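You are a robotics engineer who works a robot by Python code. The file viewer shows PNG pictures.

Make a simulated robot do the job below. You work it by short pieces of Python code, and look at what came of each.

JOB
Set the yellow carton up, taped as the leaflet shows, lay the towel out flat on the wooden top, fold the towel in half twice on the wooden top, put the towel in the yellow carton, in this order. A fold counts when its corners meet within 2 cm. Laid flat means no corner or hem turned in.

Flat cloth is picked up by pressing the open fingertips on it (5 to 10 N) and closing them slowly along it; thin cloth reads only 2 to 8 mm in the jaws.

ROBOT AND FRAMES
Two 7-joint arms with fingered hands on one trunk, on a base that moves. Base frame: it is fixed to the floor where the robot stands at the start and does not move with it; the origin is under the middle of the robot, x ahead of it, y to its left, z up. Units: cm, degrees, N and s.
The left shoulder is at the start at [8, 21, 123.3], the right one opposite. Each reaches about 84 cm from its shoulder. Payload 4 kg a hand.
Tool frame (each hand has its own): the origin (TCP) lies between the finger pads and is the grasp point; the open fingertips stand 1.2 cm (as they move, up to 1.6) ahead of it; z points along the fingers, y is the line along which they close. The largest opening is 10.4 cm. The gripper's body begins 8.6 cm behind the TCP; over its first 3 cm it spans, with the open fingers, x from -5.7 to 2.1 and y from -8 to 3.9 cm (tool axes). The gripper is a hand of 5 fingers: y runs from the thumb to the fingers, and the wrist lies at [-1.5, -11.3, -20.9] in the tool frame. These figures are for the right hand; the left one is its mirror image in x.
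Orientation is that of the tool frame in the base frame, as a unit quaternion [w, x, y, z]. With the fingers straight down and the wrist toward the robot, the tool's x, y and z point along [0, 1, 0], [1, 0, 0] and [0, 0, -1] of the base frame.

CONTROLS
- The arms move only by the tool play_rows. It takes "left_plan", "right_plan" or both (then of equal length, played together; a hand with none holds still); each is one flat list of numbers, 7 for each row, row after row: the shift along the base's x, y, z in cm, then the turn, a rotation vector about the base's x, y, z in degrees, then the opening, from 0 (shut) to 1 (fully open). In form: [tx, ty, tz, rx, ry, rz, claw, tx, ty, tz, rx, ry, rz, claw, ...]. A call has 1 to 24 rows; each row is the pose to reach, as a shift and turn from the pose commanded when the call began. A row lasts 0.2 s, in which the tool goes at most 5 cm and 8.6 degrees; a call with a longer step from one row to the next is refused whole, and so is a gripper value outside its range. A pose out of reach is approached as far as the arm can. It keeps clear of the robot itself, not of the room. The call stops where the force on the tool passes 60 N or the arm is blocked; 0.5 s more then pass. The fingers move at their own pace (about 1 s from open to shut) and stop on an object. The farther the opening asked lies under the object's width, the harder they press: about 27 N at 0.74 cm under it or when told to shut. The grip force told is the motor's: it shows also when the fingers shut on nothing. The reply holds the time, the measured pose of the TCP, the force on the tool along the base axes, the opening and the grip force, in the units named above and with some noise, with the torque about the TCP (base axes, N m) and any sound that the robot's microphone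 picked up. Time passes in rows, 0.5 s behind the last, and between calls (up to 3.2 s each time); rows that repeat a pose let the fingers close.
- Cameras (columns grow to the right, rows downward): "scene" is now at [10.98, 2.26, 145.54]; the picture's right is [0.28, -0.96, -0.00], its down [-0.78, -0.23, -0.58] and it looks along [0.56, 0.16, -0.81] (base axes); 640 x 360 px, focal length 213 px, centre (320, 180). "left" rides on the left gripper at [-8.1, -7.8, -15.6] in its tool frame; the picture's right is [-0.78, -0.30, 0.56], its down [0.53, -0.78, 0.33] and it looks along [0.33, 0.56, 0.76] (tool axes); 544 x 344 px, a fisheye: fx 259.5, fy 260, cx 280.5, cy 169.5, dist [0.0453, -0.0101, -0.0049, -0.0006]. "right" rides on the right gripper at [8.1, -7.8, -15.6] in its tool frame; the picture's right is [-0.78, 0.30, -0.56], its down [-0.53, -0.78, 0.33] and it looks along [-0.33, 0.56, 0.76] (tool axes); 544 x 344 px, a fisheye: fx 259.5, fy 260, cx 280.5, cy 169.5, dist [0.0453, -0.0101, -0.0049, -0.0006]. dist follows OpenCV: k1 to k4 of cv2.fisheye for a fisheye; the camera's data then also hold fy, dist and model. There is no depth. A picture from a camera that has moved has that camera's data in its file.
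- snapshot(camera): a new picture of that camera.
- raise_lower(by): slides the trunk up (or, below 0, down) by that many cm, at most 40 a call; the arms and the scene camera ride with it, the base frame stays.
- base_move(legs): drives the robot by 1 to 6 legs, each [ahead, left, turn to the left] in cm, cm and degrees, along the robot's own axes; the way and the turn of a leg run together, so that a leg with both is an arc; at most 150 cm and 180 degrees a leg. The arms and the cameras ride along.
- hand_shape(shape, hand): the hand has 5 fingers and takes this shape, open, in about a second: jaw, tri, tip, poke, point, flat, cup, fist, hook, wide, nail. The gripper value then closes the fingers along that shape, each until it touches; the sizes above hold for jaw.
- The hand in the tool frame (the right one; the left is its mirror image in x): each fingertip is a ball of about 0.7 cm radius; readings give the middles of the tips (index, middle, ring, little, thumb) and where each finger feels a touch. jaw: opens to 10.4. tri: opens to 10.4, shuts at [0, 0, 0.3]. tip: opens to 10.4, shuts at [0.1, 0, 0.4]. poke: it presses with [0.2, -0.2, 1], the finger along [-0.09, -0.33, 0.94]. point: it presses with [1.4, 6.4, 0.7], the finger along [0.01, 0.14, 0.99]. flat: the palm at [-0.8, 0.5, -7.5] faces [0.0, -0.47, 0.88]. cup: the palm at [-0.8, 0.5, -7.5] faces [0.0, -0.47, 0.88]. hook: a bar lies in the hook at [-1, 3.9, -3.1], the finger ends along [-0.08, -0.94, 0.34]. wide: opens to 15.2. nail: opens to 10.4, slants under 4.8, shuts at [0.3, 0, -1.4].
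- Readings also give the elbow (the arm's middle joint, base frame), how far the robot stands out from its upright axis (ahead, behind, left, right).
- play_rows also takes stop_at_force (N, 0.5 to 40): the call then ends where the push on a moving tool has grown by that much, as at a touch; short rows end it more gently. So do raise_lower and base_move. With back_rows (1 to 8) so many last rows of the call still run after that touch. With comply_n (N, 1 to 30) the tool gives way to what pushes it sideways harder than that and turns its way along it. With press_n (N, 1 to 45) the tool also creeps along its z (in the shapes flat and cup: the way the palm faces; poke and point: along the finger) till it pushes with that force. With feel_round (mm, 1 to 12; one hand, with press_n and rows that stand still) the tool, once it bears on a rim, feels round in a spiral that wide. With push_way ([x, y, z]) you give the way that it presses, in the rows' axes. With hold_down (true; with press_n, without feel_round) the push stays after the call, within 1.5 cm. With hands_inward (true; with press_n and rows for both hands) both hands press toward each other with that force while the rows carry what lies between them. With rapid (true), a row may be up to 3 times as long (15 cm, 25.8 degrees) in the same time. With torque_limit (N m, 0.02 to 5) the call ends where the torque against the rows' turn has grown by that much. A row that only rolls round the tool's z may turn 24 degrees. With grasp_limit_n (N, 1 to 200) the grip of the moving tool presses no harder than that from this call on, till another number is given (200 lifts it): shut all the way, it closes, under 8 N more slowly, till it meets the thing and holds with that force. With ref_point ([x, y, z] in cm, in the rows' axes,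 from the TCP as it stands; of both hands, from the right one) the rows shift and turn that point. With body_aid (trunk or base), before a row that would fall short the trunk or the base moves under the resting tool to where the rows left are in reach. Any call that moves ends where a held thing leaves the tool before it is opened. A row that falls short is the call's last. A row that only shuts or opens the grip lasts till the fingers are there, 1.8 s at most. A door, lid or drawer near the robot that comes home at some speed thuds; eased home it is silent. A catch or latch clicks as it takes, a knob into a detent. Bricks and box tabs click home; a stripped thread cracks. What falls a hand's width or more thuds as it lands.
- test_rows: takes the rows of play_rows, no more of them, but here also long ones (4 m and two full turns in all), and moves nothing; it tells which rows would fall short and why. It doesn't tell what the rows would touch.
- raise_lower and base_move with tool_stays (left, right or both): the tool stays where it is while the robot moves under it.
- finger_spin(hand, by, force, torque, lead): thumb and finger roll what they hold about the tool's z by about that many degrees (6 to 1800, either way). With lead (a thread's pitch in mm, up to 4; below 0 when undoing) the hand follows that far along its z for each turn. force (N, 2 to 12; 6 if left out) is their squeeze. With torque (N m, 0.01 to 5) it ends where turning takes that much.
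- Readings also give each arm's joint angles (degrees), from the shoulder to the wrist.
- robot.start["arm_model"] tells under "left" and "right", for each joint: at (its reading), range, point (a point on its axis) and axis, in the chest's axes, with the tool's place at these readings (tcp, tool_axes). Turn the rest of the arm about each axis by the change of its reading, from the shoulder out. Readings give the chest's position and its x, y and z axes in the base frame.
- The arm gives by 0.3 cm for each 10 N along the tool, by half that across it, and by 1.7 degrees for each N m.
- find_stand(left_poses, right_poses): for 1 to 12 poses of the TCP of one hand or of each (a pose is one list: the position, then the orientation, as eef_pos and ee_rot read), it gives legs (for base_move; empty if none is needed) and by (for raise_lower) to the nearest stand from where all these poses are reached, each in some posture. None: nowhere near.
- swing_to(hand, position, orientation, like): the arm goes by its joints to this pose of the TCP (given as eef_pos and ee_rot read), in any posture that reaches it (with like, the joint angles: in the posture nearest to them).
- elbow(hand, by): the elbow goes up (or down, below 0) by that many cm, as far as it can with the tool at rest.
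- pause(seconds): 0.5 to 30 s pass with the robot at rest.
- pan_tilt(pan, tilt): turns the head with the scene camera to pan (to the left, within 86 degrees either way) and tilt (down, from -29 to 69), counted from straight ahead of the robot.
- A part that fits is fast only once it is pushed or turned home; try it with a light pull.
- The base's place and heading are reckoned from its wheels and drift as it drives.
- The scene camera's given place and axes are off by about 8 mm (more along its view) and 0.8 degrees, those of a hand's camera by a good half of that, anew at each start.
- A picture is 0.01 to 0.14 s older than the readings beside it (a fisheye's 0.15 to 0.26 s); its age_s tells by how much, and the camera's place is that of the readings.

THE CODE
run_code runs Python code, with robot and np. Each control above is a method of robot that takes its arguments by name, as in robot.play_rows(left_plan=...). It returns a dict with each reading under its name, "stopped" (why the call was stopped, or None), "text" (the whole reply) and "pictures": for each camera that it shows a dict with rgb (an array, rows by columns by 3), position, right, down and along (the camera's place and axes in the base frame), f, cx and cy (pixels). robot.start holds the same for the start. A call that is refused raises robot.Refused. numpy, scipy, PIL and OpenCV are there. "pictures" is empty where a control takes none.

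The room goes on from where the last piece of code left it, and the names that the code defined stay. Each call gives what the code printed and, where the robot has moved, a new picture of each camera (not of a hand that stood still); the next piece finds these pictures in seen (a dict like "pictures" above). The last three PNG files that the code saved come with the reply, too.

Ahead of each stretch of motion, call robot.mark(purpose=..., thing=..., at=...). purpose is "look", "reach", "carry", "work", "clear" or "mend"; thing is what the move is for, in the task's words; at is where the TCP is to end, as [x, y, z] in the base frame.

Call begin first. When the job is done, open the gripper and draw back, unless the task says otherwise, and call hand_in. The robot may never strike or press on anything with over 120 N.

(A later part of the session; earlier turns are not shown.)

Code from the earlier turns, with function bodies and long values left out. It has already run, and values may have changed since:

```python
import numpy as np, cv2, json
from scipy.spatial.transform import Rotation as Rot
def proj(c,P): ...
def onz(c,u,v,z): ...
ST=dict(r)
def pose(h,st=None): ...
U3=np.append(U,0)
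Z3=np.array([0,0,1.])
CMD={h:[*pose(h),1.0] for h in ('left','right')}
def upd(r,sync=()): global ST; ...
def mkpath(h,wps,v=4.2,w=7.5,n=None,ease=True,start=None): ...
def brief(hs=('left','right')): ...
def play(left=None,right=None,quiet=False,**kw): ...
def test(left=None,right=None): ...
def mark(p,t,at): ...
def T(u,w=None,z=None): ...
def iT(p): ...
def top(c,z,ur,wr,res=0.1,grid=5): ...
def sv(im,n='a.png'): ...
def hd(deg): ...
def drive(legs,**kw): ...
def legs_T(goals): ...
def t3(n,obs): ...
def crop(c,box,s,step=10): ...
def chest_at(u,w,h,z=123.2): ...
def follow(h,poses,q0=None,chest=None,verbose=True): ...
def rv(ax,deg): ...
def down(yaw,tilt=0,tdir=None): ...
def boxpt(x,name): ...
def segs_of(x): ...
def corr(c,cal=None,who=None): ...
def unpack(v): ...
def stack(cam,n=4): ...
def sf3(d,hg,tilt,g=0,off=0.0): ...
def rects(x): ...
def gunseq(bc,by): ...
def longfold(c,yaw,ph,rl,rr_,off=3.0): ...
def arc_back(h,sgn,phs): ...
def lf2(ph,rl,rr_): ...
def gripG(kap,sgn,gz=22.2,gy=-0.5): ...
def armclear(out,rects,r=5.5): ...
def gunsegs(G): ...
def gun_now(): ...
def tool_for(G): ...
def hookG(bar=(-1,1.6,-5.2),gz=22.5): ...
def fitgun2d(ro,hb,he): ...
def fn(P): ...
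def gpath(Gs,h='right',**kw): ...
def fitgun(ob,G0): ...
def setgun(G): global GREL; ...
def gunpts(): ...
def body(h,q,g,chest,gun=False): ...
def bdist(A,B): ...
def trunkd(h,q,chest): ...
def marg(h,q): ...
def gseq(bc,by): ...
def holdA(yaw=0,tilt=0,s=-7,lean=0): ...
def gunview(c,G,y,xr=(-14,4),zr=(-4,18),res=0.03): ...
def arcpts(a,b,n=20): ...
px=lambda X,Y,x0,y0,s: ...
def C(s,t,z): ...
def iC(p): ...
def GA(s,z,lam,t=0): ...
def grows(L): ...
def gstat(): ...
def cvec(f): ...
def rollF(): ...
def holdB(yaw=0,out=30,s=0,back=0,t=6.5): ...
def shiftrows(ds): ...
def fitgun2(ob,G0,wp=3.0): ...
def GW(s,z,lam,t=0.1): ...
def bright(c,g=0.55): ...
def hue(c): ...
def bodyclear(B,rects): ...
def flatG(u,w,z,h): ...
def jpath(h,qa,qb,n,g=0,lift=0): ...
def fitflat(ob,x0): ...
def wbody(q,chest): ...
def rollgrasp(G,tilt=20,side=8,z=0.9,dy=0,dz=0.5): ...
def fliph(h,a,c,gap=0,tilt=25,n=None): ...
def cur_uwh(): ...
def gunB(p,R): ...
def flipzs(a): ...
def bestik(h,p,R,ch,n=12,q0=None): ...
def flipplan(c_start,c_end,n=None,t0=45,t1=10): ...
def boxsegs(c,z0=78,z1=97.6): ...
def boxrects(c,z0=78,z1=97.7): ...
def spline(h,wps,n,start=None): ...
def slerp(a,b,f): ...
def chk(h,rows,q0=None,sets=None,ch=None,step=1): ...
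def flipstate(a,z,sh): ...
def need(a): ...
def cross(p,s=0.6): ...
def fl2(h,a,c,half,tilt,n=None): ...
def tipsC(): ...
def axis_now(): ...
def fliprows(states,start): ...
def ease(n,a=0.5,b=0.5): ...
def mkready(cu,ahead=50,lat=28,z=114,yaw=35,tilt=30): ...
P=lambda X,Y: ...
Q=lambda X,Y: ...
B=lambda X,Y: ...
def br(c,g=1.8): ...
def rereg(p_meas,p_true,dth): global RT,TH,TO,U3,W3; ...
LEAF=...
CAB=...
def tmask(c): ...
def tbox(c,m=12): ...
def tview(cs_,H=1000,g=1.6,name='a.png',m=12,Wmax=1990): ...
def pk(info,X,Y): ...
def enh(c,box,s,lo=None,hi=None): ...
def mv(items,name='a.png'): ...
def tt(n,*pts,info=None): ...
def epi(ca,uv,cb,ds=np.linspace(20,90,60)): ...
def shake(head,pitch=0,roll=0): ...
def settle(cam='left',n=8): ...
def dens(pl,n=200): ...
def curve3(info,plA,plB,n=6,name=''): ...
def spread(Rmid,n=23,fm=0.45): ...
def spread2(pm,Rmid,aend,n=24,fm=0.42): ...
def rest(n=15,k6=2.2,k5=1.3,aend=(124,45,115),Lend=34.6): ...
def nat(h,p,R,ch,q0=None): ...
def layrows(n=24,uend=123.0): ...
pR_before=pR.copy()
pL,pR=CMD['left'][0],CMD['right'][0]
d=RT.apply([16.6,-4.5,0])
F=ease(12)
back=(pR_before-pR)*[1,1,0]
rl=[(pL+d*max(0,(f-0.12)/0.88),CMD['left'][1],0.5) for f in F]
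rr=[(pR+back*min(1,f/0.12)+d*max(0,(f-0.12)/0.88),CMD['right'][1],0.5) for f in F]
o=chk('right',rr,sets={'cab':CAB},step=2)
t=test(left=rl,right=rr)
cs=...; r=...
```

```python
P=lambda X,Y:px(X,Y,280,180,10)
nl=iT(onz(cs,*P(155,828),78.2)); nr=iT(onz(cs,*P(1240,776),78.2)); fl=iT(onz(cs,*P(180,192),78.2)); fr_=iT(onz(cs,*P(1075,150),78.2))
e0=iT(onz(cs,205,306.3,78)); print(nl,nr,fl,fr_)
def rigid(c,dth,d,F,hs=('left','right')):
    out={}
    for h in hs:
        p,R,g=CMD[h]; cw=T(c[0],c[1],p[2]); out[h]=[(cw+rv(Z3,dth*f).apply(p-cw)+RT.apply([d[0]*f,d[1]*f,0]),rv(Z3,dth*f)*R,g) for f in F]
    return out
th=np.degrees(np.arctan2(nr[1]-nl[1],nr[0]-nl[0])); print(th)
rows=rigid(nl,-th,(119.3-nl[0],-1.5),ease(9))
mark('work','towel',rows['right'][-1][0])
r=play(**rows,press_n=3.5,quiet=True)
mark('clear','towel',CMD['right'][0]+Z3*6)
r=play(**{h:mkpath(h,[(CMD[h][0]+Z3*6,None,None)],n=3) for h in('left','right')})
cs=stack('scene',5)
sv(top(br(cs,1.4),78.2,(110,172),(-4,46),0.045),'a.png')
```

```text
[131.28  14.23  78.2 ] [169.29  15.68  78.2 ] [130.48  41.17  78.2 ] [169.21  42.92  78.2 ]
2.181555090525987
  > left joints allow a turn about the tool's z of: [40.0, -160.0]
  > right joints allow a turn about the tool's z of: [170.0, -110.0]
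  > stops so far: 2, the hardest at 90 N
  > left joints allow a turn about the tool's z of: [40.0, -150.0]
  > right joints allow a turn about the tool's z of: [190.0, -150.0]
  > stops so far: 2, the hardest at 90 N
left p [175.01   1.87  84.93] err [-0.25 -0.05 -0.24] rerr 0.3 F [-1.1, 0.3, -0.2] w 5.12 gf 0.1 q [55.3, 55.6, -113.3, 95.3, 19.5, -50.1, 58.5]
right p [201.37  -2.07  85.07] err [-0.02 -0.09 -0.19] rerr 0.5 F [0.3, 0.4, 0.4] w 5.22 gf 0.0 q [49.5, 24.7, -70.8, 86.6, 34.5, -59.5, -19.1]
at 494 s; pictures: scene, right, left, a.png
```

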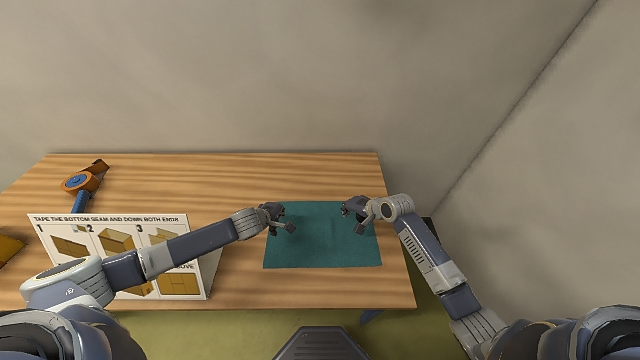

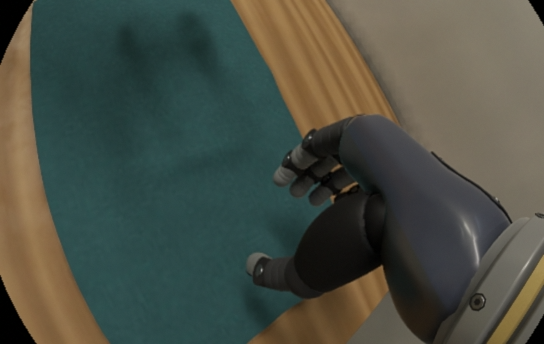

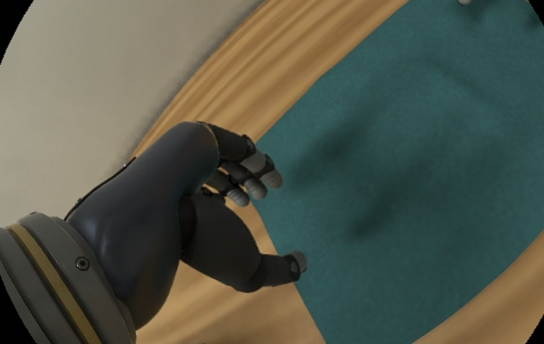

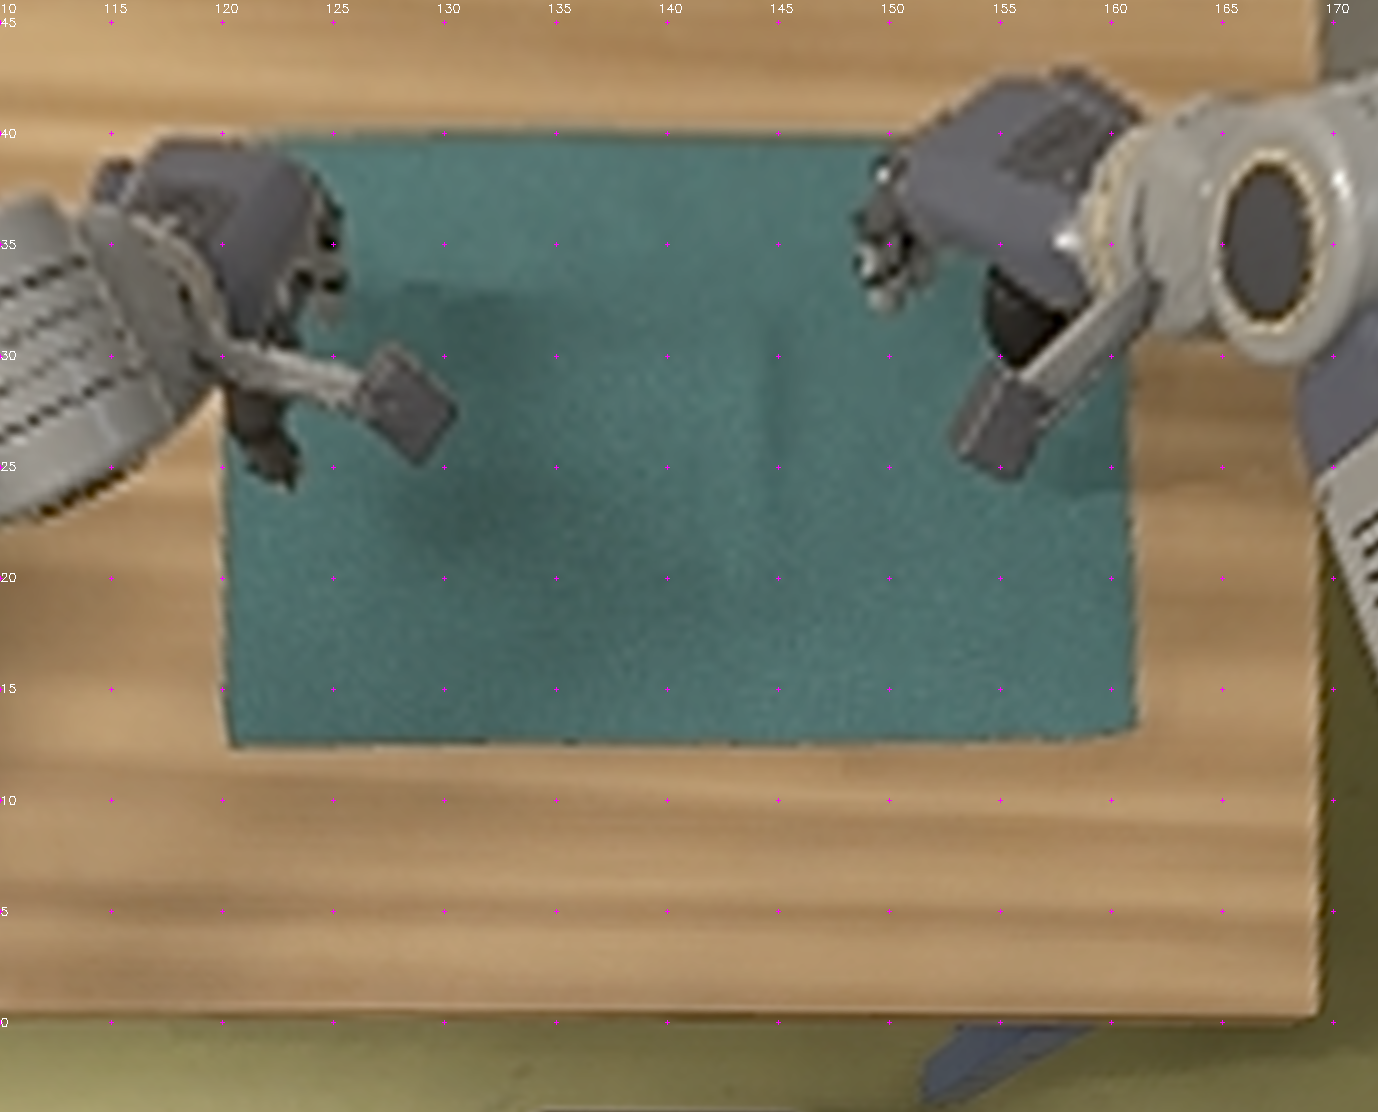

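```python
r=robot.pause(seconds=2); upd(r)
CAB=[(np.array([184,-14,96.]),np.array([50,0,0.]),np.array([0,-72,0.])),(np.array([184,-14,0.]),np.array([0,0,96.]),np.array([0,-72,0.]))]
TABLE=[(np.array([-1,0.4,78.]),np.array([170.3,0,0.]),np.array([0,70,0.])),(np.array([-1,0.4,74.]),np.array([170.3,0,0.]),np.array([0,0,4.]))]
def seq(h,poses,ch,q0,g=0.3):
    o=follow(h,poses,q0,ch,verbose=False); return o
qL=np.array(ST['left_joint angles']); qR=np.array(ST['right_joint angles'])
for st,zc in (((137,-39,0),129.5),((137,-39,0),120),((135,-47,0),120),((135,-47,0),112)):
    ch=chest_at(*st,z=zc); print(st,zc)
    for yw in (25,40):
        for h,sg,u,q0 in(('left',-1,122.8,qL),('right',1,158.6,qR)):
            Rp=down(90+sg*yw,56,270+sg*yw); Re=down(90+sg*10,0,270)
            poses=[(T(u,6,85),down(90+sg*yw,10,270+sg*yw)),(T(u+sg*2,-5,80),Rp),(T(u,-1,78.6),Rp),(T(u,11,91),slerp(Rp,Re,0.6)),(T(u,21,81),Re)]
            o=seq(h,poses,ch,q0)
            print('   ',yw,h[0],'ep',[round(float(x[1]),1) for x in o],'q@pinch',o[2][0].round(0),'m',[round(marg(h,x[0])) for x in o],'cl',min(bodyclear(body(h,x[0],0.3,ch),LEAF+CAB) for x in o),'trunk',round(min(trunkd(h,x[0],ch) for x in o),1))
```

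```text
(137, -39, 0) 129.5
    25 l ep [0.0, 3.1, 1.5, 0.0, 0.8] q@pinch [ 107.   26. -147.   53.   17.   61.    5.] m [23, 0, 0, 3, 0] cl 5.7 trunk 2.7
    25 r ep [0.0, 0.0, 0.0, 0.0, 0.0] q@pinch [  71.  -11.  -12.   57.   94.  -86. -135.] m [19, 19, 29, 46, 58] cl 6.5 trunk -6.5
    40 l ep [0.0, 0.7, 0.0, 0.0, 0.0] q@pinch [  97.   32. -143.   55.   12.   61.   12.] m [20, 0, 4, 24, 58] cl 9.8 trunk 4.2
    40 r ep [0.0, 0.0, 0.0, 0.0, 0.0] q@pinch [  75.   -0.  -22.   48.   90.  -94. -132.] m [18, 11, 21, 49, 58] cl 1.5 trunk -1.4
(137, -39, 0) 120
    25 l ep [0.0, 5.9, 4.0, 0.0, 0.0] q@pinch [ 107.   43. -147.   91. -146.  -32.  172.] m [31, 0, 0, 30, 28] cl 8.7 trunk 4.8
    25 r ep [0.0, 0.0, 0.0, 0.0, 0.0] q@pinch [  72.  -21.  -11.   84.   90.  -87. -117.] m [23, 17, 28, 34, 52] cl 6.5 trunk -9.0
    40 l ep [0.0, 1.5, 0.0, 0.0, 0.0] q@pinch [ 106.   44. -147.   83.   13.   47.   14.] m [27, 0, 0, 31, 58] cl 8.8 trunk 4.2
    40 r ep [0.0, 0.0, 0.0, 0.0, 0.0] q@pinch [  75.  -10.  -17.   77.   87.  -97. -113.] m [26, 7, 18, 37, 51] cl 1.5 trunk -5.8
(135, -47, 0) 120
    25 l ep [0.0, 0.6, 0.0, 0.3, 0.0] q@pinch [  97.   34. -141.   81.   40.   38.  -12.] m [41, 0, 6, 0, 21] cl 9.8 trunk 5.4
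    25 r ep [0.0, 0.0, 0.0, 0.0, 0.0] q@pinch [  78.  -10.  -31.   75.   95.  -73. -115.] m [44, 23, 29, 51, 47] cl 6.5 trunk -6.5
    40 l ep [0.0, 0.0, 0.0, 0.0, 0.0] q@pinch [  83.   42. -133.   75.   26.   43.   10.] m [31, 6, 14, 50, 47] cl 9.7 trunk 7.3
    40 r ep [0.0, 0.0, 0.0, 0.0, 0.0] q@pinch [  80.    4.  -42.   65.  100.  -81. -112.] m [45, 17, 27, 53, 47] cl 1.5 trunk 0.4
(135, -47, 0) 112
    25 l ep [0.0, 0.1, 0.0, 0.0, 0.0] q@pinch [  87.   49. -141.   99. -108.  -38.  146.] m [43, 0, 6, 28, 31] cl 9.5 trunk 4.7
    25 r ep [0.0, 0.0, 0.0, 0.0, 0.0] q@pinch [  79.  -14.  -31.   93.   89.  -73. -100.] m [42, 22, 28, 46, 51] cl 5.6 trunk -8.0
    40 l ep [0.0, 0.0, 0.0, 0.0, 0.0] q@pinch [  85.   52. -133.   93.   36.   33.    5.] m [38, 7, 14, 45, 55] cl 9.0 trunk 7.3
    40 r ep [0.0, 0.0, 0.0, 0.0, 0.0] q@pinch [ 81.   1. -39.  83.  94. -82. -96.] m [41, 17, 26, 49, 51] cl 1.5 trunk -0.9
at 496 s; pictures: scene
```

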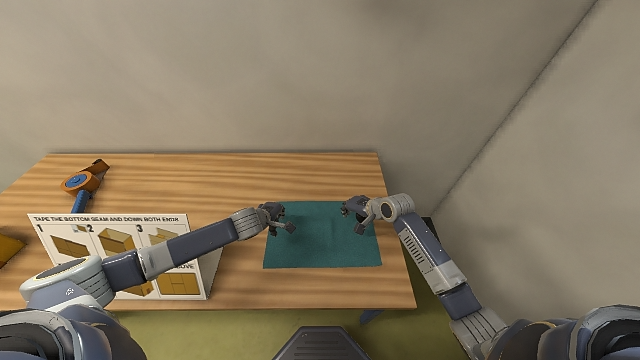

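```python
def relpose(p,R,st0,z0,st1,z1):
    c0_,M0=chest_at(*st0,z=z0); c1_,M1=chest_at(*st1,z=z1); D=Rot.from_matrix(M1@M0.T); return c1_+D.apply(p-c0_),D*R
for st,zc in (((136,-48,0),106),((136,-53,0),106),((136,-48,0),98),((136,-53,0),98)):
    ch=chest_at(*st,z=zc); print(st,zc)
    for yw,tl in ((25,42),(25,52),(35,48)):
        for h,sg,u,q0 in(('left',-1,122.8,qL),('right',1,158.6,qR)):
            Rp=down(90+sg*yw,tl,270+sg*yw); Re=down(90+sg*10,0,270)
            poses=[(T(u+sg*2,-5,80),Rp),(T(u,-1,78.6),Rp),(T(u,11,91),slerp(Rp,Re,0.6)),(T(u,21,81),Re)]
            o=seq(h,poses,ch,q0)
            print('   ',yw,tl,h[0],'ep',max(round(float(x[1]),1) for x in o),'q@pinch',o[1][0].round(0),'m',[round(marg(h,x[0])) for x in o],'cl',min(bodyclear(body(h,x[0],0.3,ch),LEAF+CAB) for x in o),'trunk',round(min(trunkd(h,x[0],ch) for x in o),1),'elb',iT(o[1][3][3]).round(0))
```

```text
(136, -48, 0) 106
    25 42 l ep 0.0 q@pinch [  85.   57. -126.  117.  -43.  -22.   92.] m [9, 21, 10, 29] cl 9.4 trunk 6.6 elb [ 89. -40.  91.]
    25 42 r ep 0.0 q@pinch [ 81.  -9. -44. 112.  65. -69. -68.] m [18, 26, 39, 46] cl 2.6 trunk -5.9 elb [151. -43.  77.]
    25 52 l ep 0.0 q@pinch [  87.   55. -132.  112.  -86.  -27.  129.] m [8, 15, 9, 28] cl 9.5 trunk 6.0 elb [ 90. -41.  90.]
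    25 52 r ep 0.0 q@pinch [ 79. -12. -37. 107.  79. -69. -82.] m [21, 28, 42, 46] cl 3.6 trunk -7.5 elb [149. -43.  77.]
    35 48 l ep 0.0 q@pinch [  95.   49. -122.  110.   -6.    6.   46.] m [2, 12, 21, 32] cl 9.2 trunk 7.8 elb [ 92. -44.  87.]
    35 48 r ep 0.0 q@pinch [ 82.  -1. -44. 102.  80. -74. -76.] m [16, 25, 42, 46] cl 2.4 trunk -1.7 elb [155. -42.  76.]
(136, -53, 0) 106
    25 42 l ep 0.0 q@pinch [  80.   48. -112.  109.  -14.  -16.   60.] m [15, 27, 25, 35] cl 9.8 trunk 11.4 elb [ 92. -43.  87.]
    25 42 r ep 0.0 q@pinch [ 81.   5. -57. 104.  67. -55. -60.] m [17, 26, 46, 34] cl 2.4 trunk -0.0 elb [159. -47.  76.]
    25 52 l ep 0.0 q@pinch [  95.   33. -116.  104.  -10.    0.   40.] m [0, 12, 38, 35] cl 9.8 trunk 10.8 elb [ 98. -48.  81.]
    25 52 r ep 0.0 q@pinch [ 80.  -1. -51.  99.  81. -55. -79.] m [19, 27, 49, 34] cl 3.0 trunk -3.0 elb [155. -47.  76.]
    35 48 l ep 0.0 q@pinch [  82.   49. -112.  102.   -7.    5.   52.] m [14, 25, 12, 33] cl 9.8 trunk 12.2 elb [ 92. -44.  87.]
    35 48 r ep 0.0 q@pinch [ 78.  11. -53.  95.  86. -60. -74.] m [19, 29, 50, 34] cl 1.7 trunk 4.2 elb [162. -46.  76.]
(136, -48, 0) 98
    25 42 l ep 0.0 q@pinch [  84.   60. -111.  127.   -4.  -27.   60.] m [11, 20, 18, 29] cl 8.8 trunk 6.6 elb [ 89. -39.  84.]
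    25 42 r ep 0.0 q@pinch [ 80.   4. -49. 121.  62. -68. -46.] m [17, 26, 33, 40] cl 0.4 trunk 1.8 elb [158. -42.  68.]
    25 52 l ep 0.0 q@pinch [  85.   63. -122.  124.  -55.  -26.  107.] m [8, 22, 10, 25] cl 9.0 trunk 6.0 elb [ 88. -40.  86.]
    25 52 r ep 0.0 q@pinch [ 81.  -5. -44. 118.  73. -67. -63.] m [18, 26, 36, 39] cl 0.7 trunk -3.4 elb [153. -42.  68.]
    35 48 l ep 0.0 q@pinch [  89.   61. -113.  121.   -0.   -4.   55.] m [7, 18, 10, 25] cl 9.0 trunk 7.7 elb [ 88. -42.  84.]
    35 48 r ep 0.0 q@pinch [ 81.   9. -48. 113.  80. -71. -58.] m [16, 26, 37, 41] cl -0.5 trunk 4.3 elb [160. -41.  68.]
(136, -53, 0) 98
    25 42 l ep 0.0 q@pinch [  74.   60. -103.  118.    3.  -26.   56.] m [21, 29, 19, 31] cl 9.8 trunk 11.4 elb [ 89. -40.  84.]
    25 42 r ep 0.0 q@pinch [ 73.  17. -53. 113.  62. -56. -38.] m [24, 34, 39, 34] cl 1.5 trunk 8.0 elb [165. -45.  69.]
    25 52 l ep 0.0 q@pinch [  83.   47. -107.  116.  -17.  -14.   61.] m [12, 24, 16, 29] cl 9.8 trunk 10.8 elb [ 92. -44.  78.]
    25 52 r ep 0.0 q@pinch [ 77.   8. -53. 110.  74. -52. -57.] m [20, 30, 42, 34] cl 1.3 trunk 2.6 elb [160. -46.  68.]
    35 48 l ep 0.0 q@pinch [  78.   62. -105.  112.    7.   -4.   52.] m [19, 29, 11, 27] cl 9.8 trunk 12.2 elb [ 88. -42.  85.]
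    35 48 r ep 0.0 q@pinch [ 74.  20. -51. 104.  83. -59. -56.] m [24, 33, 44, 34] cl 0.3 trunk 9.7 elb [166. -44.  69.]
at 496 s; pictures: none, as the robot has not moved
```

```python
tL=T(124.6,22,79.45); tR=T(156.0,22,79.45)
rl=spline('left',[(tL+Z3*2.5+RT.apply([0,1,0]),CMD['left'][1],0.5),(tL,CMD['left'][1],0.5)],5)
rr=spline('right',[(tR+Z3*2.5+RT.apply([-1,1,0]),CMD['right'][1],0.5),(tR,CMD['right'][1],0.5)],5)
mark('reach','towel',tR)
r=play(left=rl,right=rr)
cs=stack('scene',5); FLATPIC=cs
sv(top(br(cs,1.4),78.2,(110,172),(-4,46),0.045),'a.png')
```

```text
left max step 1.8 0.0
right max step 2.4 0.0
  > left joints allow a turn about the tool's z of: [50.0, -160.0]
  > right joints allow a turn about the tool's z of: [70.0, -160.0]
  > stops so far: 2, the hardest at 90 N
left p [173.75  -0.86  79.31] err [-0.14  0.08 -0.14] rerr 0.3 F [-0.3, -0.3, 0.1] w 5.12 gf 0.0 q [61.2, 48.5, -121.1, 90.7, 8.7, -43.9, 61.7]
right p [204.55  -7.15  79.38] err [-0.1   0.11 -0.07] rerr 0.4 F [-0.5, 0.3, -0.2] w 5.22 gf 0.1 q [74.2, 10.0, -78.8, 85.3, 33.3, -57.6, -41.6]
at 498 s; pictures: scene, right, left, a.png
```

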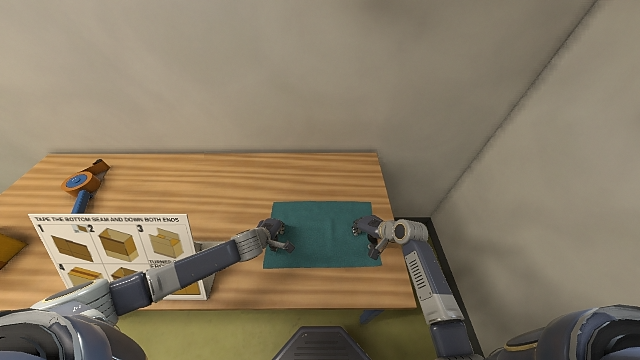

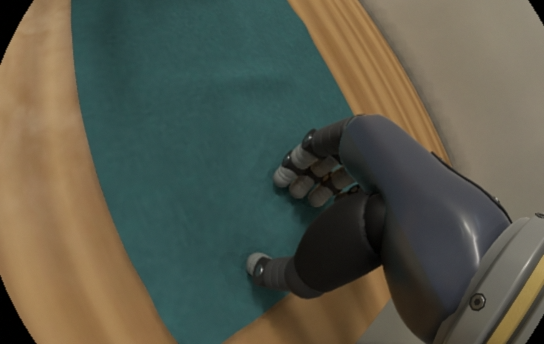

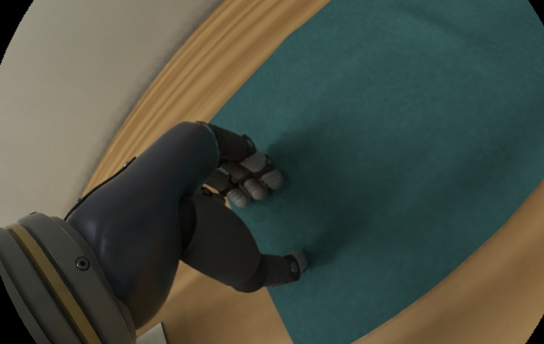

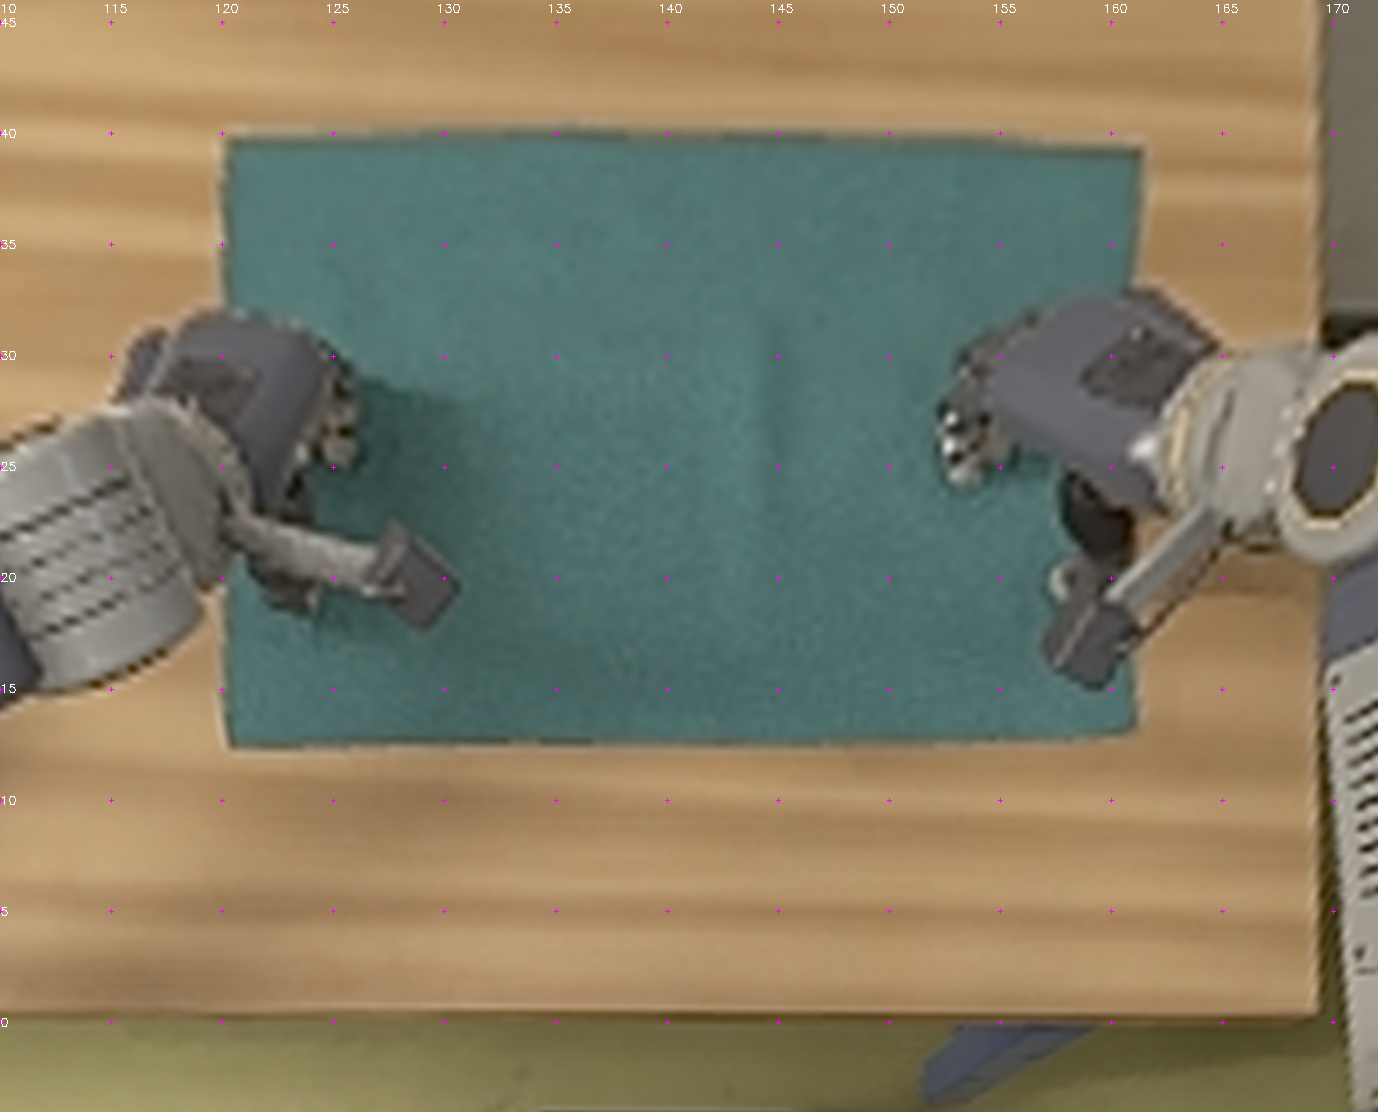

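```python
mark('work','towel',T(153,6.4,79.3))
pL,RL,_=CMD['left']; pR,RR,_=CMD['right']
r=play(left=[(pL,RL,0.5)]*3+[(pL-U3*0.2,RL,0.5),(pL-U3*0.3,RL,0.5)],right=[(pR,RR,0.5)]*3+[(pR+U3*0.2,RR,0.5),(pR+U3*0.3,RR,0.5)],press_n=5)
cu=cur_uwh(); print(cu)
r=drive(legs_T([(cu[0]-3,cu[1]-15.3,cu[2])])); brief(); print(cur_uwh(),iT(pose('left')[0]),iT(pose('right')[0]))
cs=stack('scene',4); cl=stack('left',2); cr=stack('right',2)
sv(top(br(cs,1.4),78.2,(107,172),(-12,32),0.045),'a.png')
```

```text
> left joints allow a turn about the tool's z of: [340.0, -160.0]
  > right joints allow a turn about the tool's z of: [70.0, -160.0]
  > stops so far: 2, the hardest at 90 N
left p [173.64  -0.88  79.28] err [0. 0. 0.] rerr 0.0 F [1.4, 0.2, 6.3] w 5.21 gf 0.0 q [61.5, 48.3, -121.3, 90.3, 8.4, -43.1, 61.6]
right p [204.67  -7.15  79.23] err [0. 0. 0.] rerr 0.0 F [-1.1, 0.4, 5.8] w 5.22 gf 0.0 q [74.1, 10.2, -78.6, 84.7, 33.8, -57.1, -42.2]
[140.21 -23.25  -0.2 ]
  > stops so far: 2, the hardest at 90 N
None [174.35, -63.74, 78.0] [137.68 -39.42   0.  ]
left p [167.72 -15.68  79.17] err [0. 0. 0.] rerr 0.0 F [-0.7, -0.2, 5.0] w 5.22 gf 0.1 q [61.5, 48.6, -121.2, 90.2, 8.9, -43.2, 61.4]
right p [199.02 -22.16  79.23] err [0. 0. 0.] rerr 0.0 F [-0.7, -0.9, 6.6] w 5.23 gf 0.0 q [74.3, 10.1, -78.6, 84.7, 33.6, -57.3, -42.3]
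[137.68 -39.42  -0.4 ] [121.52   6.32  79.17] [153.48   6.27  79.23]
at 502 s; pictures: scene, right, left, a.png
```

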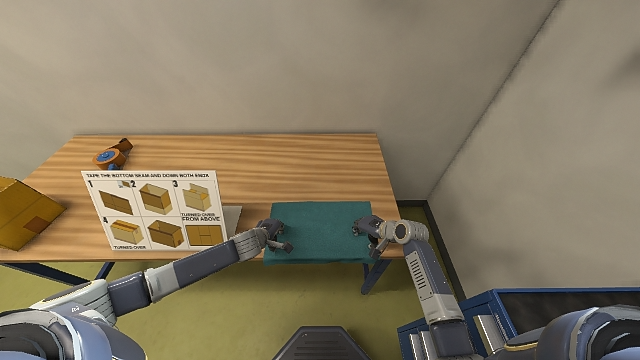

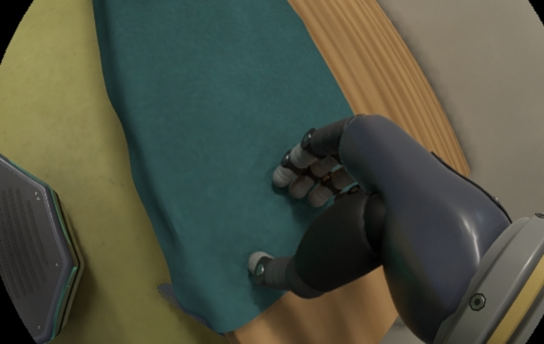

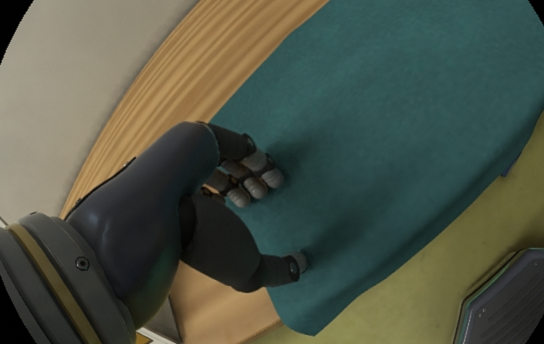

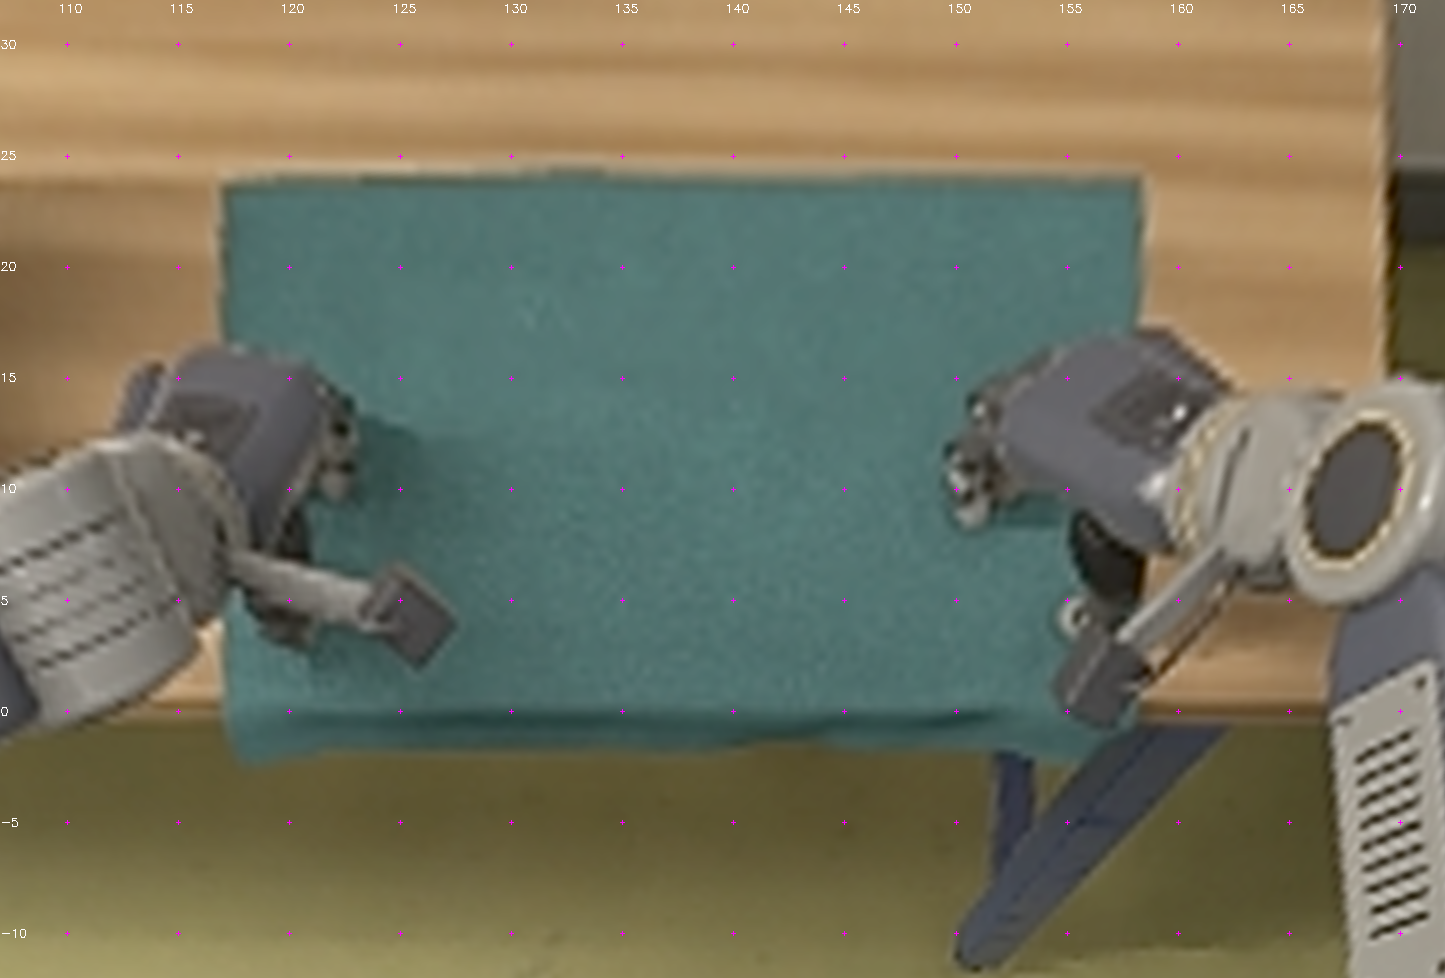

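```python
a=crop(br(cl,1.7),(250,270,370,344),7); b=crop(br(cr,1.7),(150,270,270,344),7); c_=crop(br(cs,1.5),(255,245,290,272),19); d_=crop(br(cs,1.5),(355,245,390,272),19)
top_=np.hstack([a,b]); bot_=np.hstack([np.pad(x,((0,0),(0,840-x.shape[1]),(0,0))) for x in(c_,d_)]); sv(np.vstack([top_,bot_]),'a.png')
sv(crop(br(cs,1.5),(385,275,560,360),10),'b.png')
```

```text
at 502 s; pictures: a.png, b.png
```

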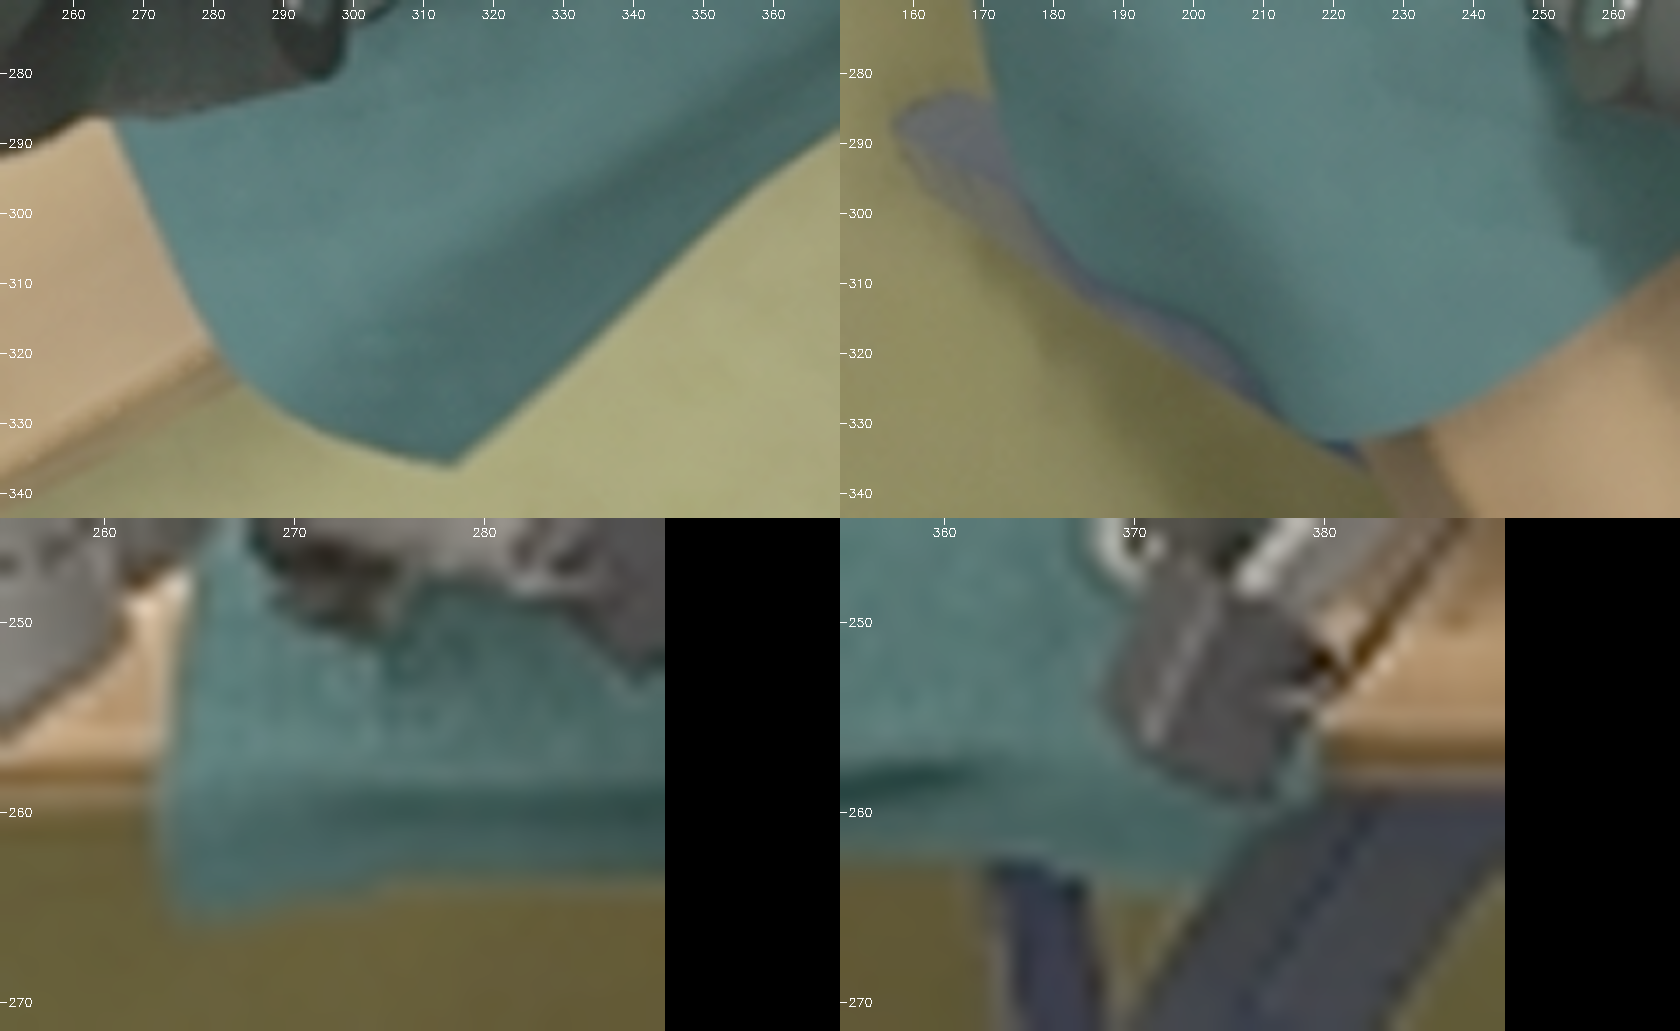

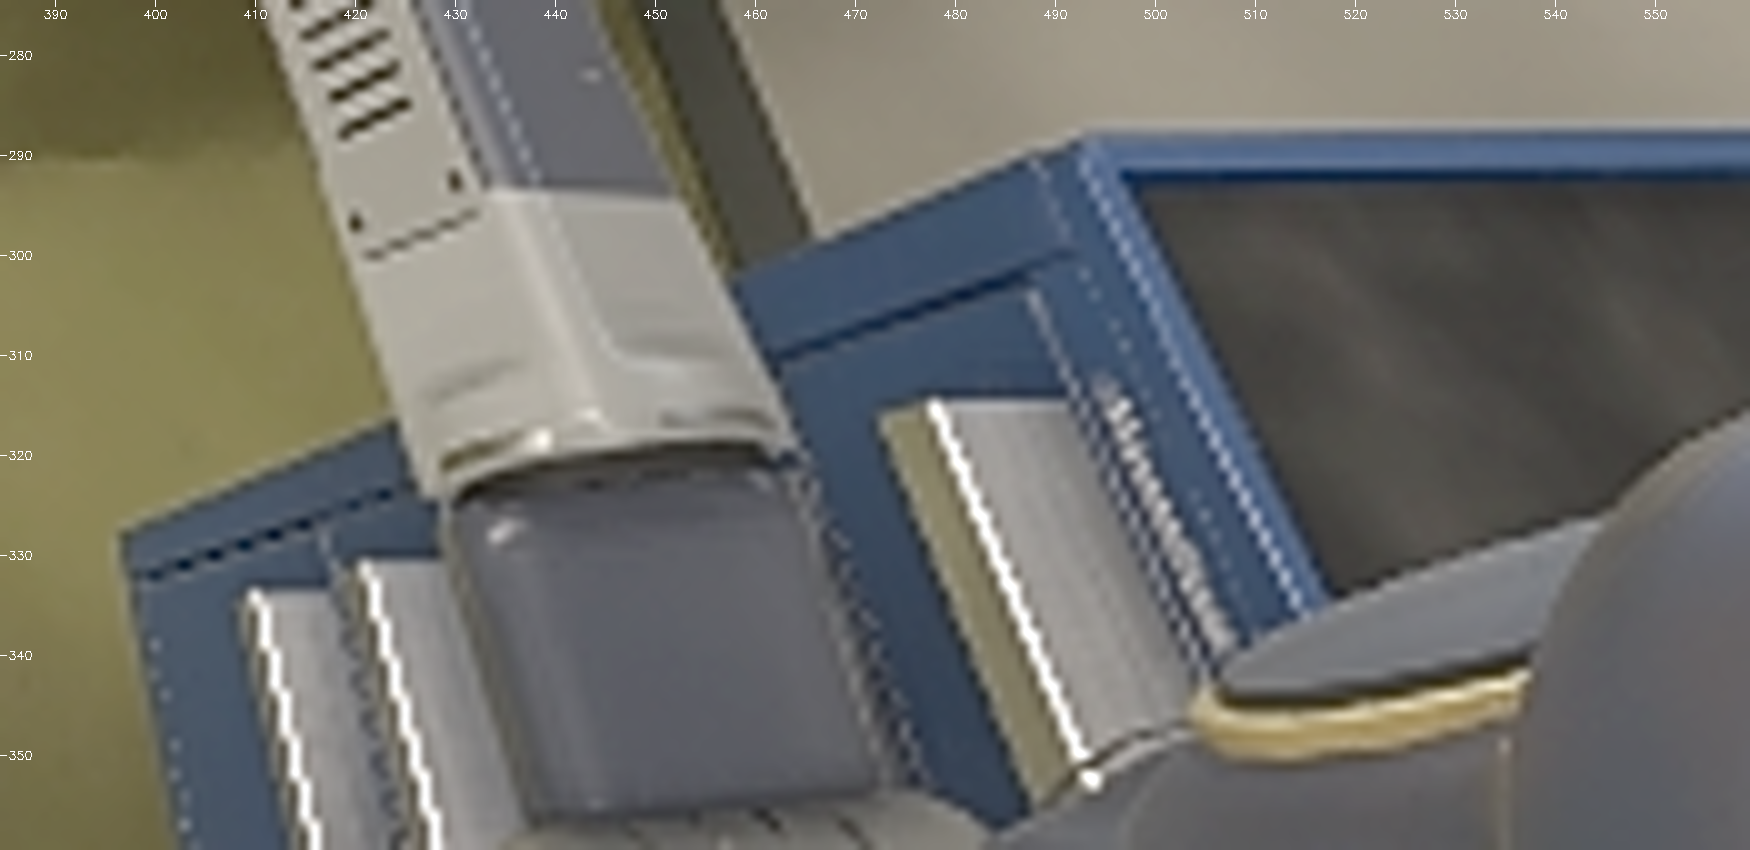

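```python
kL=t3('left tip',[(cs,263.8,265.7),(cl,314.5,336)]); kR=t3('right tip',[(cs,374.0,264.6),(cr,200,315)])
print('edge L',iT(onz(cl,279.5,319.5,78)),iT(onz(cl,255,334,78)),'lower',[iT(onz(cl,283.5,324,z)).round(1) for z in(76,75,74)])
print('edge R',iT(onz(cr,233,331,78)),'scene',iT(onz(cs,258,257.2,78)),iT(onz(cs,385,255.6,78)),[iT(onz(cs,258,259.8,z)).round(1) for z in(76,75,74)])
print('cab foot',iT(onz(cs,396.3,328,0)),'top',[iT(onz(cs,492.5,288.5,z)).round(1) for z in(90,95,100)],'handle',[iT(onz(cs,477.5,315,z)).round(1) for z in(82,86,90)])
print('far corners',iT(onz(cs,*proj(cs,T(116.9,23.7,78.2)),78.2)))
```

```text
left tip [116.89  -1.28  74.89] [0.01, 0.01]
right tip [157.76  -0.21  71.96] [0.55, 0.55]
edge L [116.71   0.9   78.  ] [113.97   0.87  78.  ] lower [array([115.5,   0.8,  76. ]), array([114.8,   0.9,  75. ]), array([114.1,   1.1,  74. ])]
edge R [158.61   0.23  78.  ] scene [115.19   0.65  78.  ] [160.18   0.6   78.  ] [array([114.8,   0.5,  76. ]), array([114.5,   0.8,  75. ]), array([114.2,   1.2,  74. ])]
cab foot [181.52 -13.3    0.  ] top [array([183.6, -13.2,  90. ]), array([179.9, -14.3,  95. ]), array([176.3, -15.5, 100. ])] handle [array([181.6, -18.2,  82. ]), array([179.1, -18.7,  86. ]), array([176.6, -19.2,  90. ])]
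far corners [116.9  23.7  78.2]
at 502 s; pictures: none, as the robot has not moved
```

```python
CAB=[(np.array([178.5,-13,93.]),np.array([50,0,0.]),np.array([0,-72,0.])),(np.array([178.5,-13,0.]),np.array([0,0,93.]),np.array([0,-72,0.]))]
rows=rigid((137,6),0,(0,1.4),[0.5,1])
mark('work','towel',rows['right'][-1][0])
r=play(**rows,press_n=5); print(iT(r['right_elbow']),iT(r['left_elbow']))
cs=stack('scene',5); cl=stack('left',3); cr=stack('right',3)
a=crop(br(cl,1.7),(250,270,370,344),7); b=crop(br(cr,1.7),(150,270,270,344),7); c_=crop(br(cs,1.5),(255,245,290,272),19); d_=crop(br(cs,1.5),(355,245,390,272),19)
top_=np.hstack([a,b]); bot_=np.hstack([np.pad(x,((0,0),(0,840-x.shape[1]),(0,0))) for x in(c_,d_)]); sv(np.vstack([top_,bot_]),'a.png')
```

```text
> left joints allow a turn about the tool's z of: [340.0, -160.0]
  > right joints allow a turn about the tool's z of: [190.0, -150.0]
  > stops so far: 2, the hardest at 90 N
left p [167.94 -14.16  79.22] err [0. 0. 0.] rerr 0.0 F [0.4, -0.2, 2.8] w 5.19 gf 0.2 q [59.0, 49.0, -119.0, 88.0, 10.8, -42.4, 60.4]
right p [199.25 -20.66  79.27] err [0. 0. 0.] rerr 0.0 F [0.2, -1.0, 3.1] w 5.23 gf 0.0 q [66.8, 15.1, -76.1, 82.1, 36.3, -54.9, -38.0]
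[165.96 -30.03 100.27] [ 95.43 -20.44 110.45]
at 503 s; pictures: scene, right, left, a.png
```

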